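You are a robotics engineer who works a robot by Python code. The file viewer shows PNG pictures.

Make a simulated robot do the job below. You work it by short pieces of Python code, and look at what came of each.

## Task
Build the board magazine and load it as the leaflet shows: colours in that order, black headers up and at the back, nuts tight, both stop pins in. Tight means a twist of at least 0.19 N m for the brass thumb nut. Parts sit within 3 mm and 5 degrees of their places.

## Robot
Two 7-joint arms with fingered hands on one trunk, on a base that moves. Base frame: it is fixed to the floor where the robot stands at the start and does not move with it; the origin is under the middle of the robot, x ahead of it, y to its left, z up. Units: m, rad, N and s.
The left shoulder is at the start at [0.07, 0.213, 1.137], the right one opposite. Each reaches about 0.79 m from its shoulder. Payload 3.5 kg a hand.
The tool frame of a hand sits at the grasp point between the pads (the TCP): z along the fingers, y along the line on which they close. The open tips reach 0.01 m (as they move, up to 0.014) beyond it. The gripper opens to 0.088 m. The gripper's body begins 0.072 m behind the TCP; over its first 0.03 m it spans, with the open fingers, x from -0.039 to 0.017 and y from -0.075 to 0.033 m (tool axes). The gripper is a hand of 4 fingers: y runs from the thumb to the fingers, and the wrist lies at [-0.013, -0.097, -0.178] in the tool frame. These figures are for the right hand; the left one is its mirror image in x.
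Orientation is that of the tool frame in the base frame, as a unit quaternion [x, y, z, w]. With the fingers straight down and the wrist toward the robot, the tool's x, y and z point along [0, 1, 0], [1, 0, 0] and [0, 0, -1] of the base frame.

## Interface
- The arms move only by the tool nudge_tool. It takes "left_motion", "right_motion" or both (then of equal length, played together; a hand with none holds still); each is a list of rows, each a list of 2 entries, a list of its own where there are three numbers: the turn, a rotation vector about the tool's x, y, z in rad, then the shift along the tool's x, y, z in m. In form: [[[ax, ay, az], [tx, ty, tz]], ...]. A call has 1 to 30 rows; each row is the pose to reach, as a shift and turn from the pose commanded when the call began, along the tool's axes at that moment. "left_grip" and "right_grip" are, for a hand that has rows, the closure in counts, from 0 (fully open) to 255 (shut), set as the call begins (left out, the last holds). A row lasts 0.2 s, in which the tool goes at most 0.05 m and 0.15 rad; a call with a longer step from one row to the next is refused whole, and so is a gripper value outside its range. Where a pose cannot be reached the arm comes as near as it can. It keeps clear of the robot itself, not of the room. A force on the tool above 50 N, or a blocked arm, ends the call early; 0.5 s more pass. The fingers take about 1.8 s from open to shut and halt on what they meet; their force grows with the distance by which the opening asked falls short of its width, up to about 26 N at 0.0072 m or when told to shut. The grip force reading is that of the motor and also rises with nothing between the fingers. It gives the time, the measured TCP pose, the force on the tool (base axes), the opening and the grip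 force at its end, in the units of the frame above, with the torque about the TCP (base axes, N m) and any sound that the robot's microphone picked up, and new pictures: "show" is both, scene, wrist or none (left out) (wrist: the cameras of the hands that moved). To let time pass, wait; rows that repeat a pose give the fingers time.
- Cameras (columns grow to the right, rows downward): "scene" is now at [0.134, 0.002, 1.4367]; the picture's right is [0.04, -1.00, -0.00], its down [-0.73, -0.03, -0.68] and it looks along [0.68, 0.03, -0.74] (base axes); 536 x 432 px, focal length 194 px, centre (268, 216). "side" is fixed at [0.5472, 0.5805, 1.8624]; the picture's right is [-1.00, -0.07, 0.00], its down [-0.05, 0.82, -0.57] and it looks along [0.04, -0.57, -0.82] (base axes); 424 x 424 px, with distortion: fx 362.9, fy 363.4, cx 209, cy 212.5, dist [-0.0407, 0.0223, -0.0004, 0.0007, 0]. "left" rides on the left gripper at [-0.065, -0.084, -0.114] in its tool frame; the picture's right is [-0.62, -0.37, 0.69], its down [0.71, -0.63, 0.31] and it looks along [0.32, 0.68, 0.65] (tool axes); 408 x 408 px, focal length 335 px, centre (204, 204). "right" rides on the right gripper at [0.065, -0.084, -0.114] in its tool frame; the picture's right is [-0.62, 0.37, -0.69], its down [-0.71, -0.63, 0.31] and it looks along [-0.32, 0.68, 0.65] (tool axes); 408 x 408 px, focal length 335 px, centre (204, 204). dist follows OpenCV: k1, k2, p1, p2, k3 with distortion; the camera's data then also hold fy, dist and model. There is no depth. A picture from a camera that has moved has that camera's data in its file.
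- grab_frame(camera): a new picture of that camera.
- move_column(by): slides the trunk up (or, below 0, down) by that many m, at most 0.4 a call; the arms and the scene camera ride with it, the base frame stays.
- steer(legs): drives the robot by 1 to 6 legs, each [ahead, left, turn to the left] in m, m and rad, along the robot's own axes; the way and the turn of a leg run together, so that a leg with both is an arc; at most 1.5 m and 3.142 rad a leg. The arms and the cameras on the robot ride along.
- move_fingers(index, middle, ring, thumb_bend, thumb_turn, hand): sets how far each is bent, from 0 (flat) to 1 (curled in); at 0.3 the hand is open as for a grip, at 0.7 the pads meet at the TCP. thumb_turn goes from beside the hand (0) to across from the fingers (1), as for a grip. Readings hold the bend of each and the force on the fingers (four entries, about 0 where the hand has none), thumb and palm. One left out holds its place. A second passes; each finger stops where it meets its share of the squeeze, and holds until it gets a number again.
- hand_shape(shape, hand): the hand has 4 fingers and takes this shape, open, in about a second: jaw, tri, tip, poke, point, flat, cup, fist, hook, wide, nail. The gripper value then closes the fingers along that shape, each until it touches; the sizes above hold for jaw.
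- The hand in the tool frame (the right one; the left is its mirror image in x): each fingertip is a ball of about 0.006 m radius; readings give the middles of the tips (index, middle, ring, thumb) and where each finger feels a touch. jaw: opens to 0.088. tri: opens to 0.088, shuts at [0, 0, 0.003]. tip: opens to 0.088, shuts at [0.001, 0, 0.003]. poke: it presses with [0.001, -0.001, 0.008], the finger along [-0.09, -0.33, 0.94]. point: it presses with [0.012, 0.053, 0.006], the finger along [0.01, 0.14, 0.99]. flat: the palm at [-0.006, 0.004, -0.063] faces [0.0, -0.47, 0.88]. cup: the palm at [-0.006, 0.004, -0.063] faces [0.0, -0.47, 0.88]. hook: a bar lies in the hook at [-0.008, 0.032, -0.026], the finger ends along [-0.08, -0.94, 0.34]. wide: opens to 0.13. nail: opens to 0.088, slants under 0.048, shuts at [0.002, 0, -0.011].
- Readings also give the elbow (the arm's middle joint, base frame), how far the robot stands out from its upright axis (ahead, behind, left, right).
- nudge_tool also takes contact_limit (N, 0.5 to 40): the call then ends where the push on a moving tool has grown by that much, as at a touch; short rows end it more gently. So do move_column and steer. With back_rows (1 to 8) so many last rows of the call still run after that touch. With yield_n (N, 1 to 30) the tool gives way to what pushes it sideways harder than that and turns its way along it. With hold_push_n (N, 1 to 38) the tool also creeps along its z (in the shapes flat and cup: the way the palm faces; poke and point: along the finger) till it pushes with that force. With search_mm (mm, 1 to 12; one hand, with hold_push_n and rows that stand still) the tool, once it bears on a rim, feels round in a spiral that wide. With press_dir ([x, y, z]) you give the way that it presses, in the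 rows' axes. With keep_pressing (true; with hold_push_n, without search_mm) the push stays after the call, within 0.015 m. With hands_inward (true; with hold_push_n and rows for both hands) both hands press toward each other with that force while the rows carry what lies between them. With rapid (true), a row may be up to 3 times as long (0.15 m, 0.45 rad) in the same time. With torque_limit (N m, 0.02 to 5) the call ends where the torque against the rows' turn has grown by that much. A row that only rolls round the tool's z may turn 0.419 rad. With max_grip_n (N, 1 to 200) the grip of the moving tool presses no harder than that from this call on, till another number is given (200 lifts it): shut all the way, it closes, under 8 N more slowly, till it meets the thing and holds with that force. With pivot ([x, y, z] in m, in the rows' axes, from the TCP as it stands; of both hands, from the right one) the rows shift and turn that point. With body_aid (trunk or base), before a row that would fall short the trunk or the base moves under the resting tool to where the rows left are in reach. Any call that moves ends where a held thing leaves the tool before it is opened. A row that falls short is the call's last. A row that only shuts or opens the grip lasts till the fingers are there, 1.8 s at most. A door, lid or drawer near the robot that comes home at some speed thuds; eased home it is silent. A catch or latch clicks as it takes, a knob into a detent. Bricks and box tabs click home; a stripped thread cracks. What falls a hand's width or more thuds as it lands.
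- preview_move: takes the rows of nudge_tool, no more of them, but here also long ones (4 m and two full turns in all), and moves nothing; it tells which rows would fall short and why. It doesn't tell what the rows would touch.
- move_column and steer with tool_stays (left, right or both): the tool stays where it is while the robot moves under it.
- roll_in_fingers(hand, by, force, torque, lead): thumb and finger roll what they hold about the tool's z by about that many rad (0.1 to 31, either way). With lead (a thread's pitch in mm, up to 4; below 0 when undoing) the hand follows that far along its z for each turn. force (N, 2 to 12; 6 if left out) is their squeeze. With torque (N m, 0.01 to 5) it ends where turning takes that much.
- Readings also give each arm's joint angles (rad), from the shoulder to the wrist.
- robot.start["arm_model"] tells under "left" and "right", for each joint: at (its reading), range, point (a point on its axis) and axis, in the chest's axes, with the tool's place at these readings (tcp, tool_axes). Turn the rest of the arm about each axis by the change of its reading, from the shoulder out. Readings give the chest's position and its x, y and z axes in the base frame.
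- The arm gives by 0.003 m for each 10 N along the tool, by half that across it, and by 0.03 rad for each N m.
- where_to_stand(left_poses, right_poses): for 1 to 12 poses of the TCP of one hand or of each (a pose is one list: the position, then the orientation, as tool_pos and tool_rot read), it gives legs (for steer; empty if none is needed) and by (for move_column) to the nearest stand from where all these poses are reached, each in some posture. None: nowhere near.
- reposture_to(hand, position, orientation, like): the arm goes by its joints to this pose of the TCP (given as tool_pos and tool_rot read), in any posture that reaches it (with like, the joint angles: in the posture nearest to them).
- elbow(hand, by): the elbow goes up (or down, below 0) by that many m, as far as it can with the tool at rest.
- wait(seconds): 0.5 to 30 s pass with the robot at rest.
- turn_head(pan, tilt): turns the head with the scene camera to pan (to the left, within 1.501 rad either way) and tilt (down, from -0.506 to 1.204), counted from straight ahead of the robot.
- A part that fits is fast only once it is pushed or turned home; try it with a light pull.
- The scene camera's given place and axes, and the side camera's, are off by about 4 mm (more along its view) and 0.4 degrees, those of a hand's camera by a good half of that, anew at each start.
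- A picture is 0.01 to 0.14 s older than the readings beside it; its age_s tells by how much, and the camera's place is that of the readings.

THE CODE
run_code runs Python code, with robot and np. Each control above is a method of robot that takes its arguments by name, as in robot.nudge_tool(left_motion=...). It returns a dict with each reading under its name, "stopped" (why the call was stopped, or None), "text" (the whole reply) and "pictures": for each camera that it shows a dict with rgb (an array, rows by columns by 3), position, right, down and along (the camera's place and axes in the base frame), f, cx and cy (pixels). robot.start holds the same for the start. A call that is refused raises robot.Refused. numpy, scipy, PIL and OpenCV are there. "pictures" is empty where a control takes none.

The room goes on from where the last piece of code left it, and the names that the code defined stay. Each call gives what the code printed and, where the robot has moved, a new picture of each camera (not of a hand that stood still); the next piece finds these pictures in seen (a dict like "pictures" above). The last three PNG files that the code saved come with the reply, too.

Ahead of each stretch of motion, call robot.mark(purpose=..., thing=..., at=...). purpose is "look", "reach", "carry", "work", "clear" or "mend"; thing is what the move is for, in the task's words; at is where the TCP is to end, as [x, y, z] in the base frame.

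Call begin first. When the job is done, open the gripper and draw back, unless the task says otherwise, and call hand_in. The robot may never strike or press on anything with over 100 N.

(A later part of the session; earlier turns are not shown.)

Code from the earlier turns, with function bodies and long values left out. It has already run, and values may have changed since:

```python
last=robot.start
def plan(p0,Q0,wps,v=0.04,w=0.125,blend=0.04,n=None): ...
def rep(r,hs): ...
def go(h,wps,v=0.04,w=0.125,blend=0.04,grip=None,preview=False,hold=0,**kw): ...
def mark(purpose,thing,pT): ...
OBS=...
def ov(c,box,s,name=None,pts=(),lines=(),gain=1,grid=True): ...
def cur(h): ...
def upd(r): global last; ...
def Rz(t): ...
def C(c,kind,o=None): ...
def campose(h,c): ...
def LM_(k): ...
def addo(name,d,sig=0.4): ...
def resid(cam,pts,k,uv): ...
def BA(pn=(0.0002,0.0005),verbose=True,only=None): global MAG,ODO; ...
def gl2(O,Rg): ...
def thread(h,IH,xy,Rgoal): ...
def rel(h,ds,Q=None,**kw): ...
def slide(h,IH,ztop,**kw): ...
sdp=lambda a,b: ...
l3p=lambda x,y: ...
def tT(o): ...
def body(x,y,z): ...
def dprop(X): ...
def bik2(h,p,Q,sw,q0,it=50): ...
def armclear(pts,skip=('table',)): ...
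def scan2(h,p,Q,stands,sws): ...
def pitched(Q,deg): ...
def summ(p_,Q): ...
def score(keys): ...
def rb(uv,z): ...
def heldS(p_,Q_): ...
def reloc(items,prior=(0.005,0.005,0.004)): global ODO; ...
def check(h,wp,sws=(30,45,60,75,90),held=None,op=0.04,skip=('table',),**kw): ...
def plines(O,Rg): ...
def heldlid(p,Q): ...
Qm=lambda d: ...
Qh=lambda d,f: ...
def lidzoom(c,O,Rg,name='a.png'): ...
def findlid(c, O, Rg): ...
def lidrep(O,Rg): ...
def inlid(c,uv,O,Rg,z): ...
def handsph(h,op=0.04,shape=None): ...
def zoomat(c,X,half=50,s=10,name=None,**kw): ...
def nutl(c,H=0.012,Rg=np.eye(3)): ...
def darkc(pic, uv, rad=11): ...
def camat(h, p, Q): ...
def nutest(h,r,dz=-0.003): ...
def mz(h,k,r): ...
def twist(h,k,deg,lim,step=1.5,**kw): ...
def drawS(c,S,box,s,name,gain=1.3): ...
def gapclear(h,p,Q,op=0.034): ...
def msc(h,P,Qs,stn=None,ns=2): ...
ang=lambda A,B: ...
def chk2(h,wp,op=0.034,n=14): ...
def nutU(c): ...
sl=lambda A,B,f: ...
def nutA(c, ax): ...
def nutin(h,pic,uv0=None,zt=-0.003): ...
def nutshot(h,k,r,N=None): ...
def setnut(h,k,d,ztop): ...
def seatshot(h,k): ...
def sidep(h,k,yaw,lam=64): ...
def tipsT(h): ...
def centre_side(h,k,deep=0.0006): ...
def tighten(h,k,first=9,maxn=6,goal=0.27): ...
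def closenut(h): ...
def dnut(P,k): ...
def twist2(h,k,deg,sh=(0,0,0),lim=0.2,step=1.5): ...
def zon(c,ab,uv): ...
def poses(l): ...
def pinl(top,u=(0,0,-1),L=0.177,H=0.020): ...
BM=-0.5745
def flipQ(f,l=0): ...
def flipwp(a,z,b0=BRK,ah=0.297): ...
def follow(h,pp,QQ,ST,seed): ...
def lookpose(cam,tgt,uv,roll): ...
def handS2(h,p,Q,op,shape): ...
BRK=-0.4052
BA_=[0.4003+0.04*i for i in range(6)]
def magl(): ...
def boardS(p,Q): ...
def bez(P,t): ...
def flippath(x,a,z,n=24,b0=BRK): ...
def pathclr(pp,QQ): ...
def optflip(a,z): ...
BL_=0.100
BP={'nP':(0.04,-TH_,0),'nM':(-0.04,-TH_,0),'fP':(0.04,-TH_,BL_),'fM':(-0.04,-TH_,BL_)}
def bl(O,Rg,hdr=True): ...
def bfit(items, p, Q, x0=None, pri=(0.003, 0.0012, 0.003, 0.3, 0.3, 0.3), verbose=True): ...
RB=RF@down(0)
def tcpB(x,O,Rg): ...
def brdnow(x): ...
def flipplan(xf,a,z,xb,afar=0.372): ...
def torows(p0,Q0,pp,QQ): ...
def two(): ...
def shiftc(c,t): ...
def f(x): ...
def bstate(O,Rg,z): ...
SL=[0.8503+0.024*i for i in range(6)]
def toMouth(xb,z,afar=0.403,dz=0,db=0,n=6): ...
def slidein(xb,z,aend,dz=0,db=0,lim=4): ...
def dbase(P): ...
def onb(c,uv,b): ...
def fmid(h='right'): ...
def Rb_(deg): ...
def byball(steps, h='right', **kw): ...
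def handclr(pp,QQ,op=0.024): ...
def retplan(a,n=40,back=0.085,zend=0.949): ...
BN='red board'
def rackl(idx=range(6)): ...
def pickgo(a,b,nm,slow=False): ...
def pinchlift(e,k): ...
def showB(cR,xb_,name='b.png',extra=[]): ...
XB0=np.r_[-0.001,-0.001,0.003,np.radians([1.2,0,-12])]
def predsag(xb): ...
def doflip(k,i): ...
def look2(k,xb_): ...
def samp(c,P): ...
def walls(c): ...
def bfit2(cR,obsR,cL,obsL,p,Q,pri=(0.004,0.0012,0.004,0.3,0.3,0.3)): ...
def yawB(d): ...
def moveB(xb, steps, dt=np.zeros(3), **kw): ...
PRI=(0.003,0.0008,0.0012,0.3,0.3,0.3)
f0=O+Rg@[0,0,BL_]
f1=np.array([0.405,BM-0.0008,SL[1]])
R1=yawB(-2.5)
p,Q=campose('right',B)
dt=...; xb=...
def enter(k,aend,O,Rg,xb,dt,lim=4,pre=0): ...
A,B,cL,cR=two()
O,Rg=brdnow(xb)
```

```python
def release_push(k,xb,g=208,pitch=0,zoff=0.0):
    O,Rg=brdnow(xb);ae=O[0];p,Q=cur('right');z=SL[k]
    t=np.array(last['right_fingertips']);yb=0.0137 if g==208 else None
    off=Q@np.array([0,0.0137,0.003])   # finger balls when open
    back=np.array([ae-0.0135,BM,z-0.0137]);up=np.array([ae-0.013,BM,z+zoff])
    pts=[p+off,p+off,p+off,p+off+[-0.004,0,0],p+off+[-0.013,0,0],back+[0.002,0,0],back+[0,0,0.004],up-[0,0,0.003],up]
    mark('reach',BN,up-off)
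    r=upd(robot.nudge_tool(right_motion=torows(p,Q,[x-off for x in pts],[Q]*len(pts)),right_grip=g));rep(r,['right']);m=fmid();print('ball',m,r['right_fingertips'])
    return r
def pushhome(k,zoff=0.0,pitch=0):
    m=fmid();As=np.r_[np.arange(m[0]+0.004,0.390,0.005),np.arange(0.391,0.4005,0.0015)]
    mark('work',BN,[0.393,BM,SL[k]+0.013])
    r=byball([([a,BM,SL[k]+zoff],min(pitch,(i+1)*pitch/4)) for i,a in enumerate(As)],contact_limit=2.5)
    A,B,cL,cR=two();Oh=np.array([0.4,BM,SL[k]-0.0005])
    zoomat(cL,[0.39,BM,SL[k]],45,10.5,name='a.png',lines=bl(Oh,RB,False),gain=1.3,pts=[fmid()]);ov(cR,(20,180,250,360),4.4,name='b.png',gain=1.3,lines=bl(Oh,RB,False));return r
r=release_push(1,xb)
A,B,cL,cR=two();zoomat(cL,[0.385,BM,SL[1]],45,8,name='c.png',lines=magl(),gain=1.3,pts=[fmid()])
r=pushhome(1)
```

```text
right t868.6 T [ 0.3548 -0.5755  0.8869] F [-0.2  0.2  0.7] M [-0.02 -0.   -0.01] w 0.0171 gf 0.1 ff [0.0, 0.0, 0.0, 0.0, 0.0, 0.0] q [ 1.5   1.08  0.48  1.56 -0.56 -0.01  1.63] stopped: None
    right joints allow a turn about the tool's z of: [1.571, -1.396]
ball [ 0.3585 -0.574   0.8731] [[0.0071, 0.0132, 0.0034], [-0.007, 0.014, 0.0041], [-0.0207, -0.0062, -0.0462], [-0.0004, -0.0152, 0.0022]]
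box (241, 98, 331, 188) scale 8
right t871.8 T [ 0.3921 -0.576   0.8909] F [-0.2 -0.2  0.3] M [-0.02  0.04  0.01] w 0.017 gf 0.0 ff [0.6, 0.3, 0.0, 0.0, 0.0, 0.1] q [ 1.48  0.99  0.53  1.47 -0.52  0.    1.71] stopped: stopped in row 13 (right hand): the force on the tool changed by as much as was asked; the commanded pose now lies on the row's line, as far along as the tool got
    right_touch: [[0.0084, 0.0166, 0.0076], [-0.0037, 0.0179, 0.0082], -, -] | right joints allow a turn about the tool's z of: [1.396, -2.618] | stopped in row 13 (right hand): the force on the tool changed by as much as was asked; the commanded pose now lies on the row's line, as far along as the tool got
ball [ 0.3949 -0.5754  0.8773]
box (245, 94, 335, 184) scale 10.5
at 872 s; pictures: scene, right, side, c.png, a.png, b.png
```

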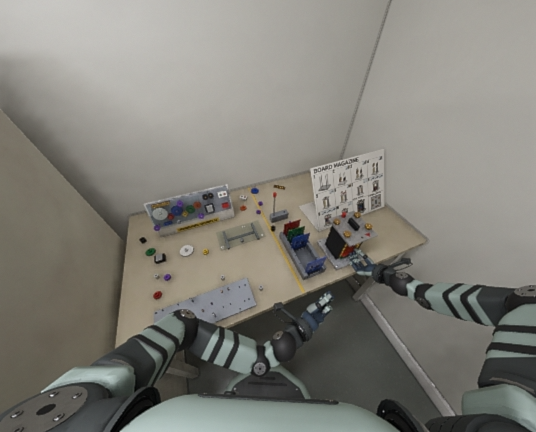

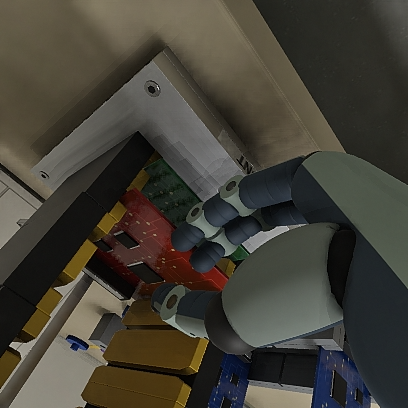

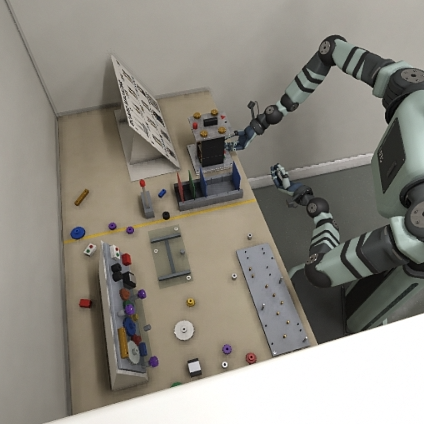

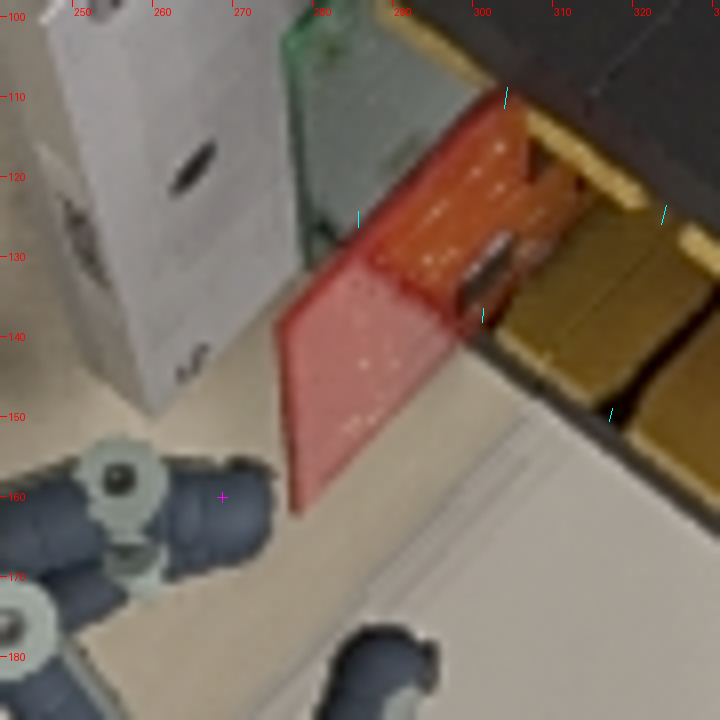

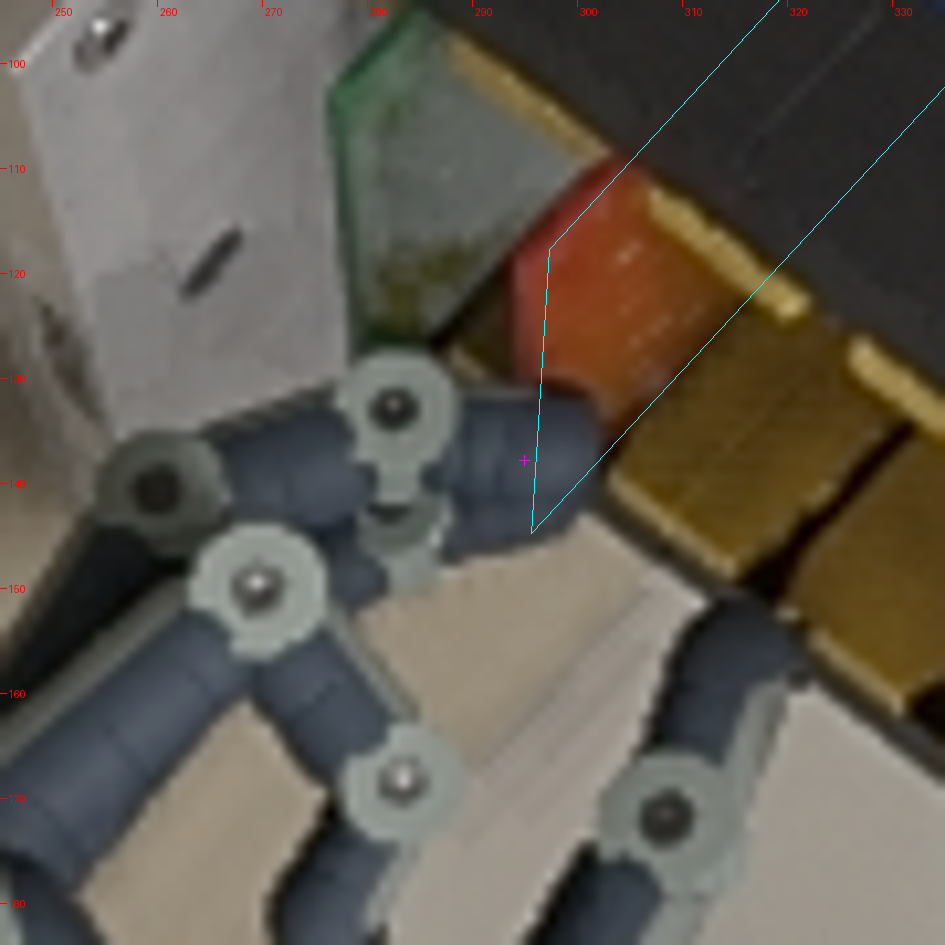

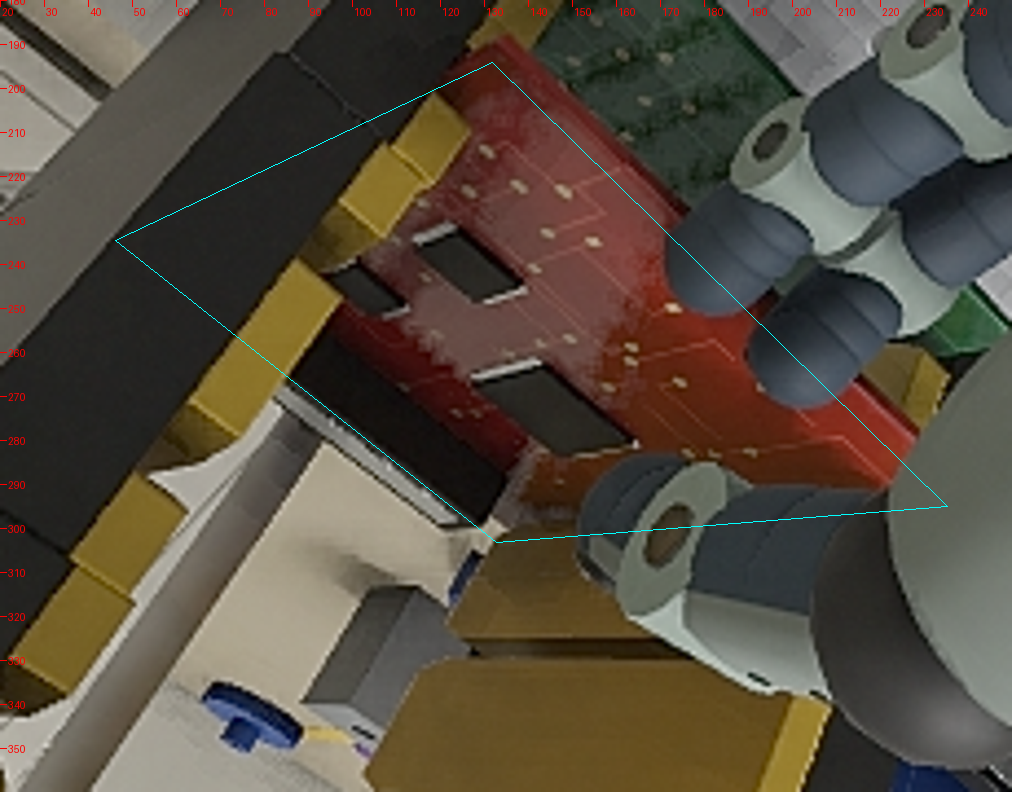

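```python
def fetch(i,k,nm):
    global BN
    BN=nm;wp=retplan(BA_[i]);pp,QQ=plan(*cur('right'),wp,v=0.036,w=0.135,blend=0.001);print(len(pp));handclr(pp,QQ,0.017)
    S=handsph('right',0.017,'tri');X=pp[:,None]+np.einsum('nij,kj->nki',QQ,S[:,:3])
    c=min((OBS[o](X[3:-3].reshape(-1,3)).reshape(-1,len(S))-S[:,3]).min() for o in ('rack','mag','lid','handle','rodFL'))
    t=robot.preview_move(right_motion=torows(*cur('right'),pp[:30],QQ[:30]))['text'];print(t,c)
    assert c>0.018 and 'every row is in reach' in t
    mark('reach',BN,wp[-1][0]);r=go('right',wp,v=0.036,w=0.135,blend=0.001)
    A,B,cL,cR=two();ov(cR,(60,190,230,340),4,name='c.png',lines=rackl([i]),gain=1.2)
    Oh=np.array([0.4,BM,SL[k-1]-0.0005]);zoomat(cL,[0.40,BM,SL[k-1]-0.01],45,9,name='a.png',lines=bl(Oh,RB,False)+bl(Oh-[0,0,0.024],RB,False),gain=1.3)
    assert not r['stopped']
    r,e=pickgo(BA_[i]+0.0003,BRK+0.0004,BN);r=pinchlift(e,k)
    A,B,cL,cR=two();showB(cR,XB0);return A,B,cL,cR
XB0=np.r_[0,-0.0011,0.003,np.radians([3,0,-4])]
A,B,cL,cR=fetch(0,2,'blue board')
```

```text
26
rack [85 94 94 95 96 97 99 99 95 92 88 85 82 80 78 76 74 72 70 68 66 63 59 49 26 10]
mag [23 46 65 78 86 91 93 95 96 96 95 90 84 78 74 73 74 72 72 73 72 73 74 76 75 75]
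table [ 23  36  54  68  80  90  98 107 114 122 130 135 141 146 150 155 159 163 166 168 169 169 165 155 132 116]
every row is in reach
right fingertips at the last pose, as now bent (base frame): [[0.519, -0.243, 0.945], [0.524, -0.258, 0.945], [0.51, -0.276, 0.995], [0.495, -0.259, 0.946]] 0.04312380919985918
right t877.6 T [ 0.3997 -0.4054  0.9468] F [-0.1 -1.2  1. ] M [-0.01  0.01  0.  ] w 0.018 gf 0.1 ff [0.0, 0.1, 0.0, 0.0, 0.0, 0.0] q [ 2.18  0.22  0.09  1.98 -0.16  0.35 -0.62] stopped: None
    right joints allow a turn about the tool's z of: [4.189, -3.491]
    err mm [-0.7  0.6 -1.9] deg [-0.24  0.02  0.21]
box (244, 82, 334, 172) scale 9
d [ 0.001  -0.0002 -0.0301]
right t879.0 T [ 0.4017 -0.4067  0.9166] F [-0.2  0.5  0.1] M [ 0.01 -0.01 -0.06] w 0.0197 gf 0.1 ff [0.1, 0.0, 0.0, 0.0, 0.0, 0.1] q [ 2.08  0.22  0.09  1.92 -0.19  0.38 -0.65] stopped: None
    right joints allow a turn about the tool's z of: [4.363, -3.491]
err [0.8 0.1 0.4] [[0.0066, 0.0149, 0.0034], [-0.0075, 0.0157, 0.0026], [-0.0207, -0.0062, -0.0462], [-0.0001, -0.0153, 0.0023]]
right t881.5 T [ 0.4018 -0.4066  0.9167] F [0.6 0.3 0.1] M [-0.03 -0.04  0.03] w 0.0 gf 11.5 ff [2.9, 6.4, 0.1, 0.0, 8.9, 0.0] q [ 2.08  0.22  0.09  1.92 -0.19  0.38 -0.65] stopped: None
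    left_mean force: [0.07, -0.09, 0.13] | right_mean force: [0.43, -0.07, 0.1] | right_touch: [[0.007, 0.0002, 0.0015], [-0.0073, 0.0001, 0.0036], -, [-0.0001, -0.0022, 0.002]] | right joints allow a turn about the tool's z of: [4.363, -3.491]
[[0.0062, 0.0044, 0.0018], [-0.0063, 0.0028, 0.0044], [-0.0206, -0.0054, -0.053], [0.0002, -0.006, 0.002]]
right t883.3 T [ 0.4019 -0.4047  1.0014] F [-0.5  0.8 -0.3] M [ 0.02 -0.02  0.02] w 0.0011 gf 10.9 ff [4.3, 5.1, 0.1, 0.0, 9.2, 0.0] q [ 2.36  0.23  0.09  2.05 -0.12  0.24 -0.58] stopped: None
    right_touch: [[0.0081, 0.0, 0.0017], [-0.0091, -0.0019, 0.0028], -, [-0.0015, -0.0028, 0.0013]] | right joints allow a turn about the tool's z of: [4.189, -3.491]
[[0.0076, 0.0044, 0.0032], [-0.0101, 0.0015, 0.003], [-0.0217, -0.0051, -0.0546], [-0.0003, -0.0067, 0.0016]]
at 883 s; pictures: scene, right, side, c.png, a.png, b.png
```

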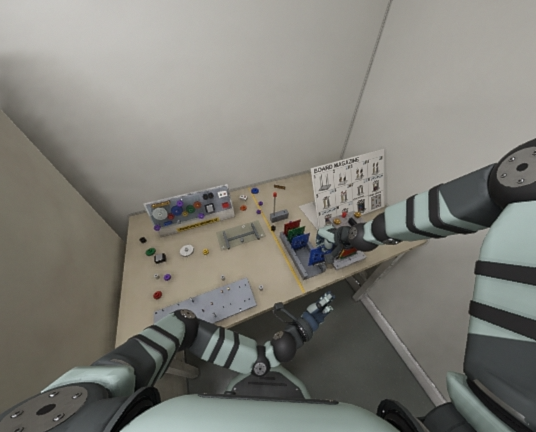

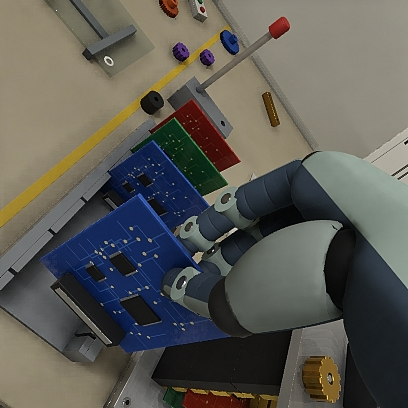

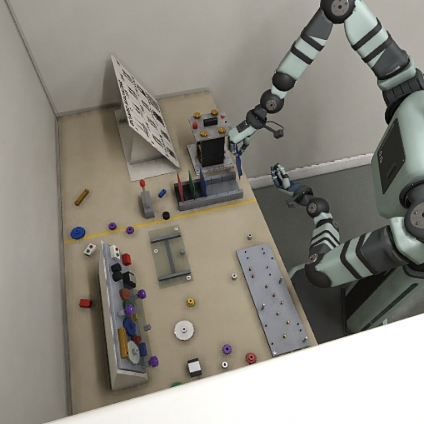

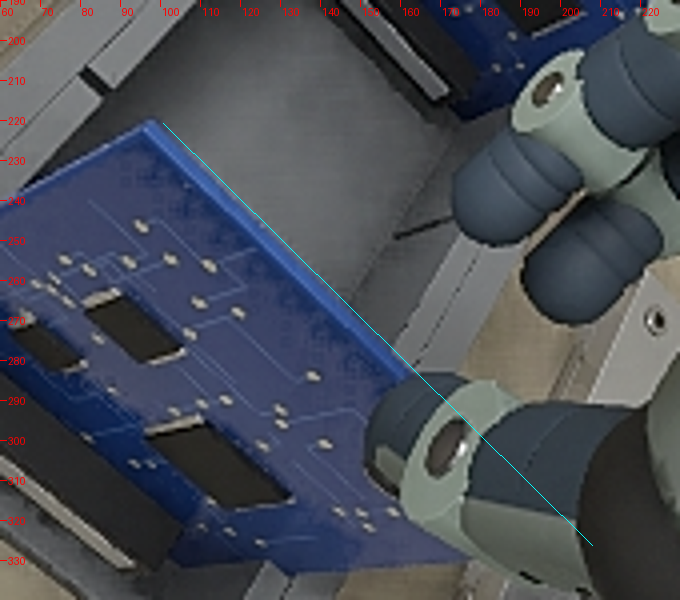

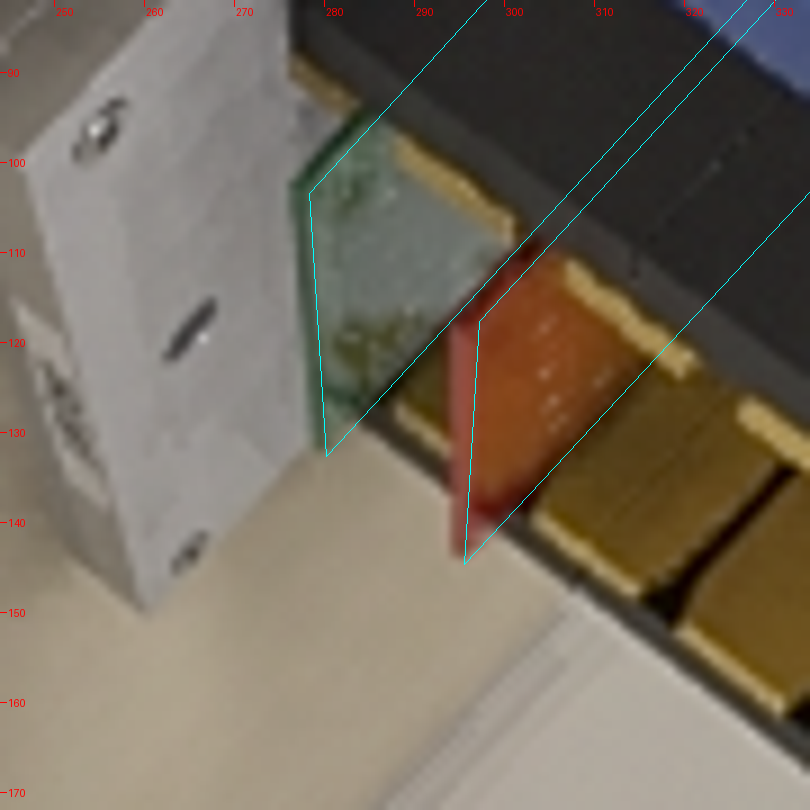

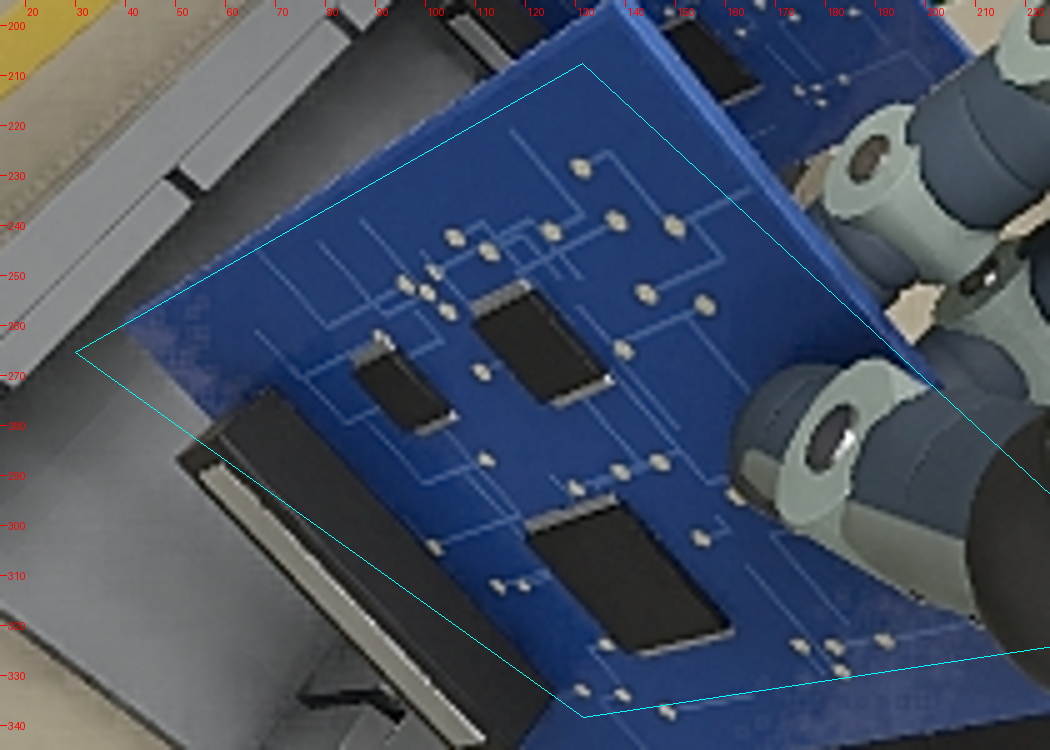

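```python
def showB(cR,xb_,name='b.png',extra=[]):
    O,Rg=brdnow(xb_);ov(cR,(15,185,225,360),5,name=name,gain=1.3,lines=bl(O,Rg,False)+extra)
p,Q=campose('right',B)
O,Rg,xb=bfit([(cR,[('nP',(137,196)),('fP',(40,259.5)),('sM',(220,337.8)),('sM',(175,344.3)),('near',(185,253))])],p,Q,pri=PRI)
showB(cR,xb,name='c.png')
xf=optflip(BA_[0],SL[2]);xb=predsag(xb);xb[3]-=np.radians(1)
r=doflip(2,0);A,B,cL,cR=look2(2,xb)
```

```text
in hand mm [ 0.6 -1.6  2.5] deg [ 3.1 -1.9  6.5] res [ 0.3 -0.1  0.1  0.1  0.3 -0.   0.4]
[ 0.084  0.274 -0.502  1.     0.307  0.287 -0.552  0.919  0.79   0.     0.   ] 2.16
clr [-20  -5   3   8  15  20  25  28  29  28  27  25  30  27  27  25  26  28  30  32  35  36  38  38] {'rack': 15, 'mag': 25, 'lid': 27, 'handle': 71, 'rodFL': 48, 'table': 71, 'left': 52}
27 [-5  6 12 18 22 25 28 29 29 29 29 28 27 26 26 26 22 24 19 18 18 18 19 20 21 22 19]
every row is in reach
right fingertips at the last pose, as now bent (base frame): [[0.47, -0.454, 0.896], [0.466, -0.437, 0.896], [0.406, -0.442, 0.898], [0.467, -0.446, 0.906]]
right t889.3 T [ 0.2948 -0.574   0.8973] F [ 1.  -0.1 -0.4] M [-0.    0.02 -0.03] w 0.0 gf 10.6 ff [3.6, 6.2, 0.0, 0.0, 9.4, 0.0] q [ 1.6   1.25  0.36  1.81 -0.59  0.22  1.32] stopped: None
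    right_touch: [[0.006, -0.0005, 0.0037], [-0.0057, -0.0005, 0.0039], -, [-0.0015, -0.0024, 0.0013]] | right joints allow a turn about the tool's z of: [1.396, -1.047]
    err mm [-1.9  1.3  1. ] deg [ 0.03 -0.13 -0.19]
[[0.0055, 0.0024, 0.0021], [-0.0059, 0.0024, 0.003], [-0.0211, -0.0033, -0.0547], [-0.002, -0.007, 0.0012]]
box (231, 129, 335, 233) scale 9.5
at 889 s; pictures: scene, right, side, c.png, b.png, a.png
```

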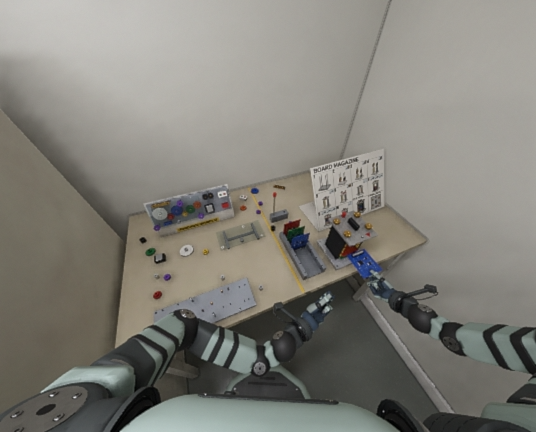

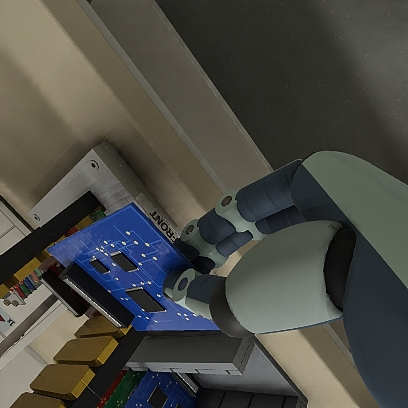

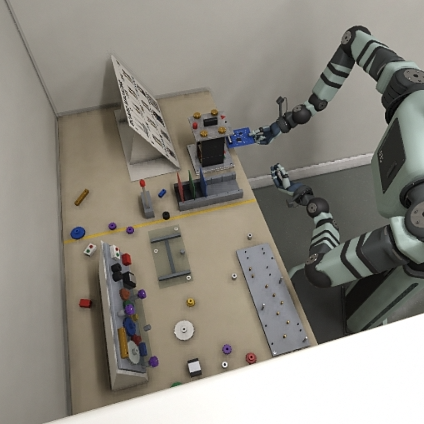

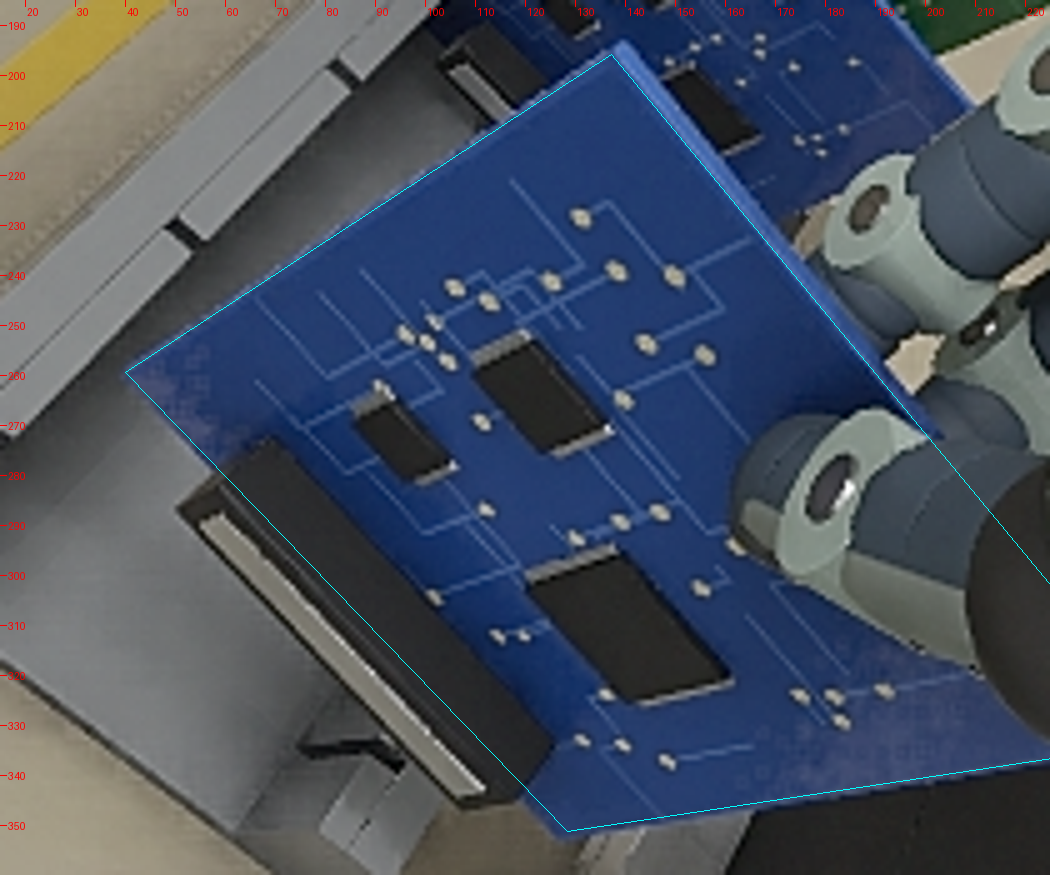

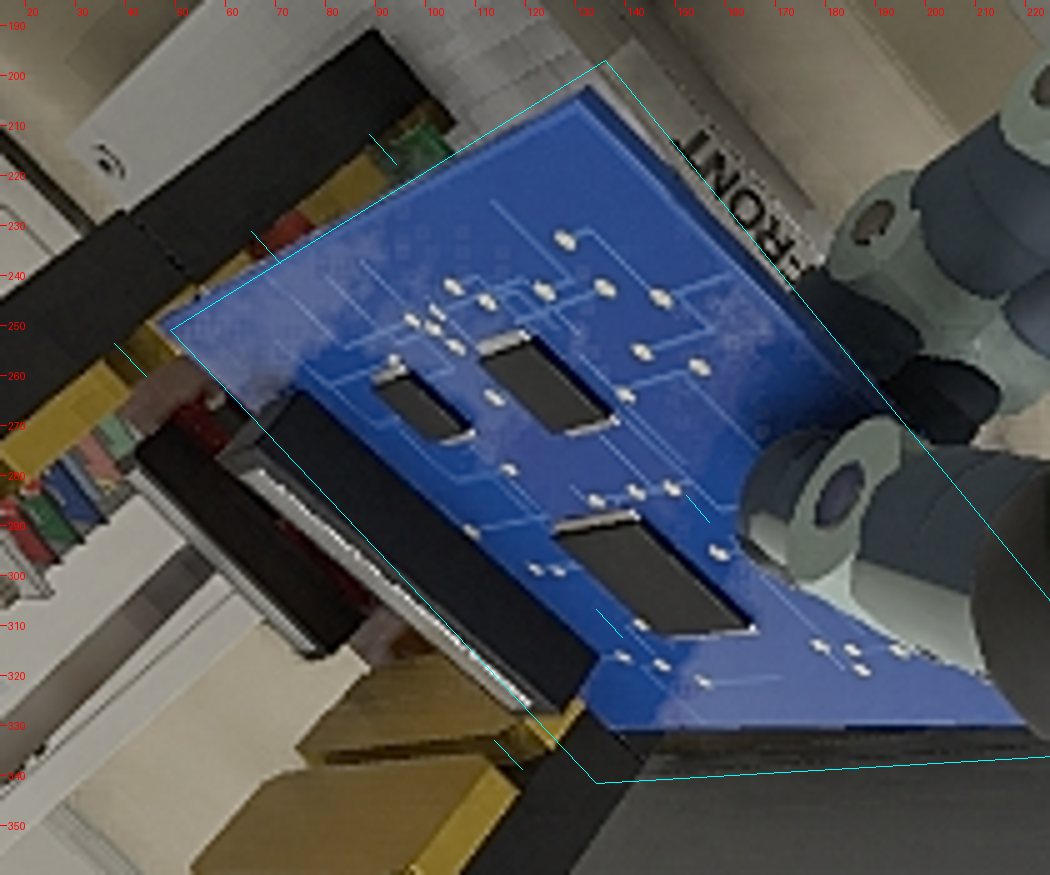

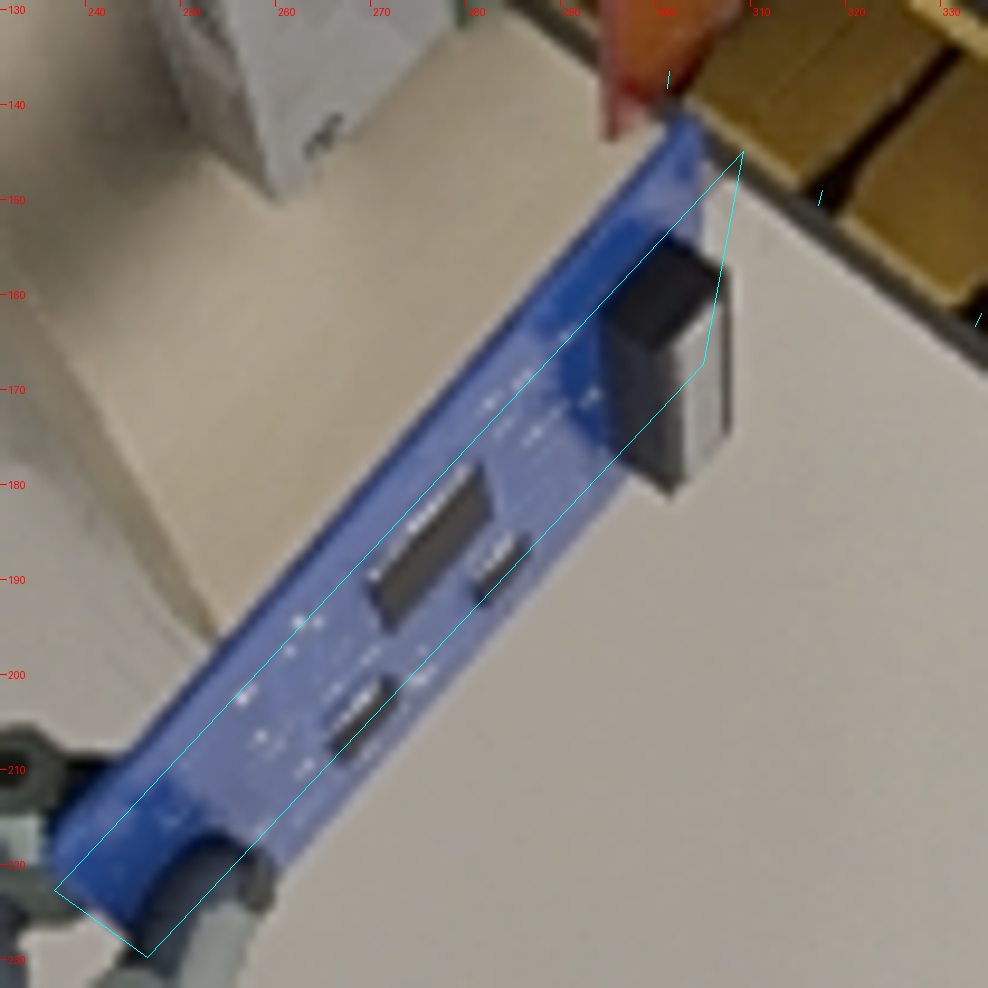

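```python
p,Q=campose('right',B)
oR=[('nP',(130.5,204.8)),('fP',(46,249.3)),('fM',(136.5,330.3)),('sM',(215,330)),('near',(176,254))]
O,Rg,xb,dt=bfit2(cR,oR,cL,[('fM',(304.5,142)),('sM',(280,169.3)),('sM',(250,204)),('nM',(237,219)),('sP',(292,184)),('sP',(265,215.5))],p,Q,pri=PRI)
bstate(O,Rg,SL[2])
def approach(k,O,Rg,xb,dt):
    f0=O+Rg@[0,0,BL_];f1=np.array([0.404,BM-0.001,SL[k]]);R1=yawB(-2.5)
    mark('carry',BN,tcpB(xb,f1-R1@[0,0,BL_],R1)[0])
    return moveB(xb,[(f0+(f1-f0)*[s,min(1,s*1.3),min(1,s*1.3)],sl(Rg,R1,min(1,s*1.3))) for s in (0.12,0.38,0.68,0.9,1)],dt)
r=approach(2,O,Rg,xb,dt)
A,B,cL,cR=look2(2,xb);bstate(*brdnow(xb),SL[2])
```

```text
in hand mm [ 0.6 -2.1  3.1] deg [-4.  -0.6  1. ] shift [ 0.3 -1.3  0.4] res [-0.3  0.1 -0.3 -0.4  0.2  0.  -0.4 -0.6  0.5 -1.3  0.1 -0.  -0.6  0.6  0.3 -0. ] walls {1: 8, -1: 7} [0.6, -0.6]
far centre [ 0.3868 -0.5773  0.8979] off b,z mm [-2.8 -0.4] near off [0.5 3.4] rot err deg (a,b,z) [-5.4  2.3 -1.8]
right t890.8 T [ 0.3143 -0.5703  0.8952] F [-0.8  0.1  0.5] M [-0.01  0.   -0.01] w 0.0008 gf 11.3 ff [3.9, 6.0, 0.0, 0.0, 9.3, 0.0] q [ 1.54  1.19  0.41  1.76 -0.63  0.19  1.44] stopped: None
    right_touch: [[0.007, 0.0006, 0.0031], [-0.0077, 0.0006, 0.0035], -, [-0.0023, -0.0018, 0.0013]] | right joints allow a turn about the tool's z of: [1.222, -1.047]
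box (240, 115, 344, 219) scale 9.5
far centre [ 0.4039 -0.5762  0.8967] off b,z mm [-1.7 -1.6] near off [ 3.2 -0.9] rot err deg (a,b,z) [-0.4  0.4 -2.8]
at 891 s; pictures: scene, right, side, b.png, a.png
```

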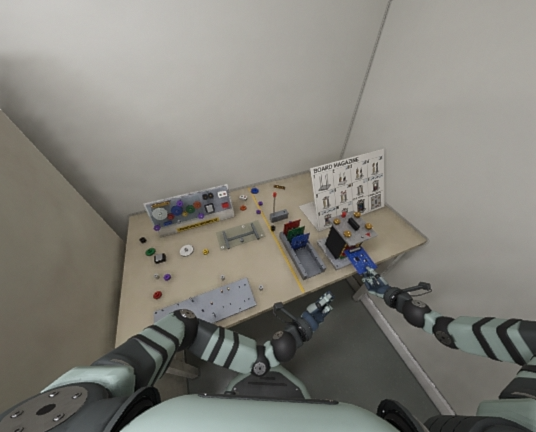

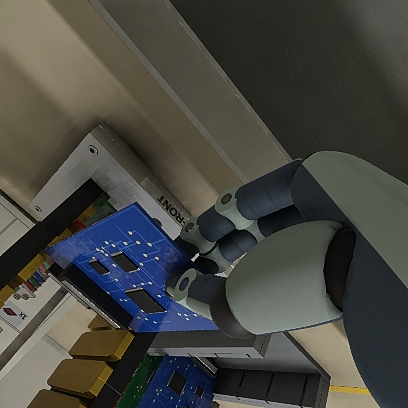

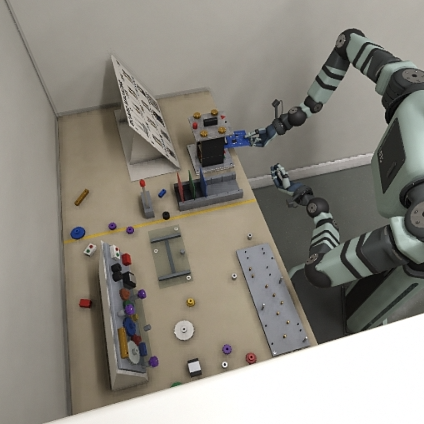

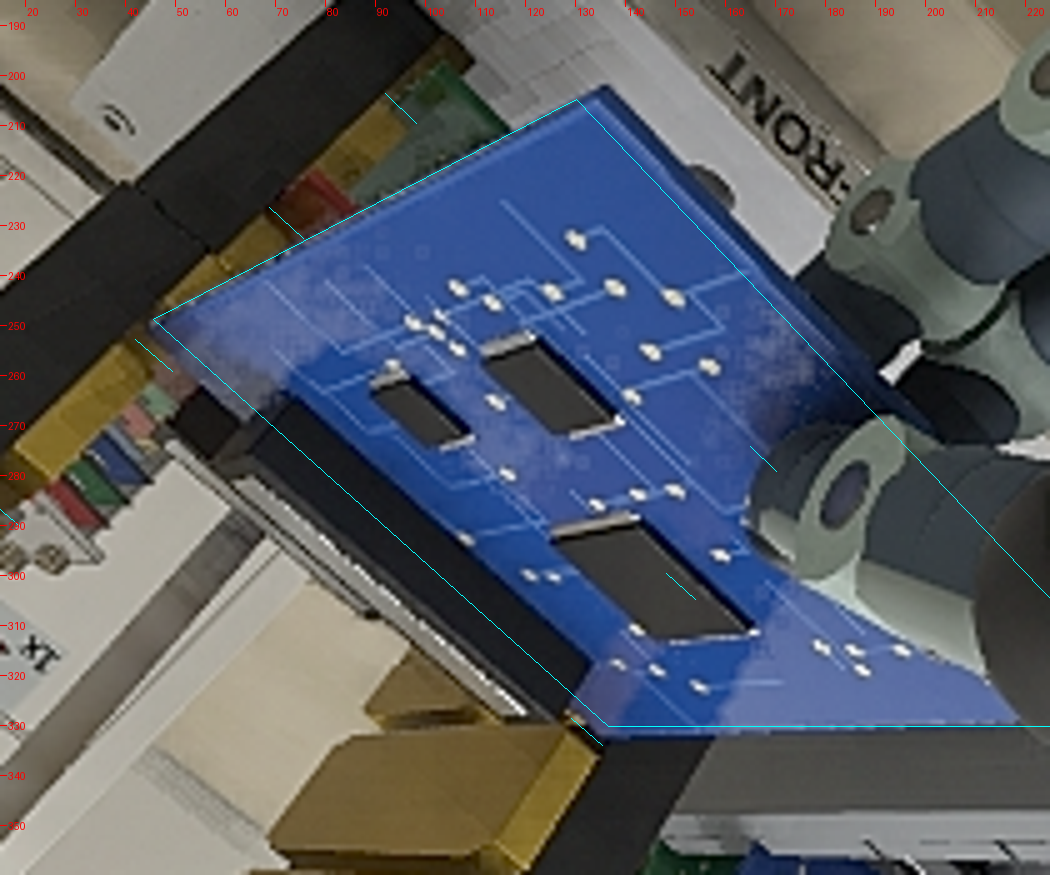

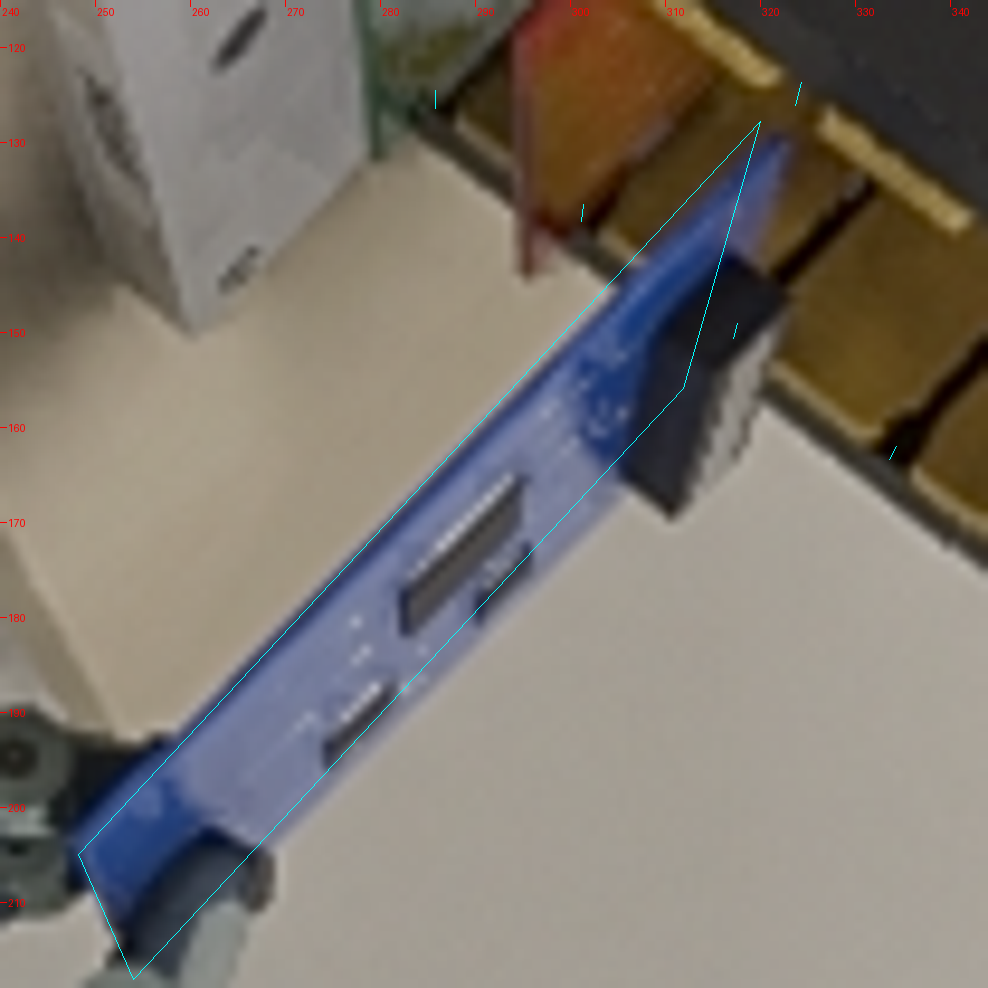

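```python
p,Q=campose('right',B)
oR=[('nP',(133.8,205)),('fP',(45,250.3)),('fM',(135,332.5)),('sM',(215,330.3)),('near',(176,251.5))]
O,Rg,xb,dt=bfit2(cR,oR,cL,[('fM',(323.5,130)),('sM',(295,157.5)),('sM',(265,188)),('nM',(248.8,204)),('sP',(303,170)),('sP',(272,201))],p,Q,pri=PRI)
bstate(O,Rg,SL[2])
def after(k):
    A,B,cL,cR=two();O,Rg=brdnow(xb);bstate(O,Rg,SL[k])
    showB(cR,xb,extra=magl());zoomat(cL,[0.385,BM,SL[k]],48,10,name='a.png',lines=bl(O,Rg,False)+magl(),gain=1.3);return A,B,cL,cR
r=enter(2,0.470,O,Rg,xb,dt,pre=1)
A,B,cL,cR=after(2)
```

```text
in hand mm [-0.3 -1.4  3.3] deg [-2.6 -0.   0.9] shift [0.1 0.4 1.8] res [-0.1  0.2 -0.9  0.4  0.2 -0.3 -0.3 -0.8 -0.2 -1.   0.3  0.4  0.4  0.7 -0.8 -0.3] walls {1: 8, -1: 7} [0.4, -0.4]
far centre [ 0.4043 -0.5757  0.8999] off b,z mm [-1.2  1.6] near off [ 4.6 -0.1] rot err deg (a,b,z) [-0.5 -0.9 -3.3]
right t895.1 T [ 0.3782 -0.5753  0.8959] F [-0.3  0.2 -1. ] M [-0.03  0.03 -0.02] w 0.0001 gf 11.0 ff [3.4, 6.7, 0.0, 0.0, 9.6, 0.0] q [ 1.54  1.02  0.48  1.59 -0.52  0.14  1.61] stopped: None
    right_touch: [[0.0063, -0.0002, 0.0032], [-0.0084, 0.0001, 0.0036], -, [-0.001, -0.0015, 0.0028]] | right joints allow a turn about the tool's z of: [1.745, -1.396]
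far centre [ 0.4689 -0.5734  0.8975] off b,z mm [ 1.1 -0.8] near off [ 0.7 -1. ] rot err deg (a,b,z) [ 0.2 -0.1  0.2]
box (256, 109, 352, 205) scale 10
at 895 s; pictures: scene, right, side, b.png, a.png
```

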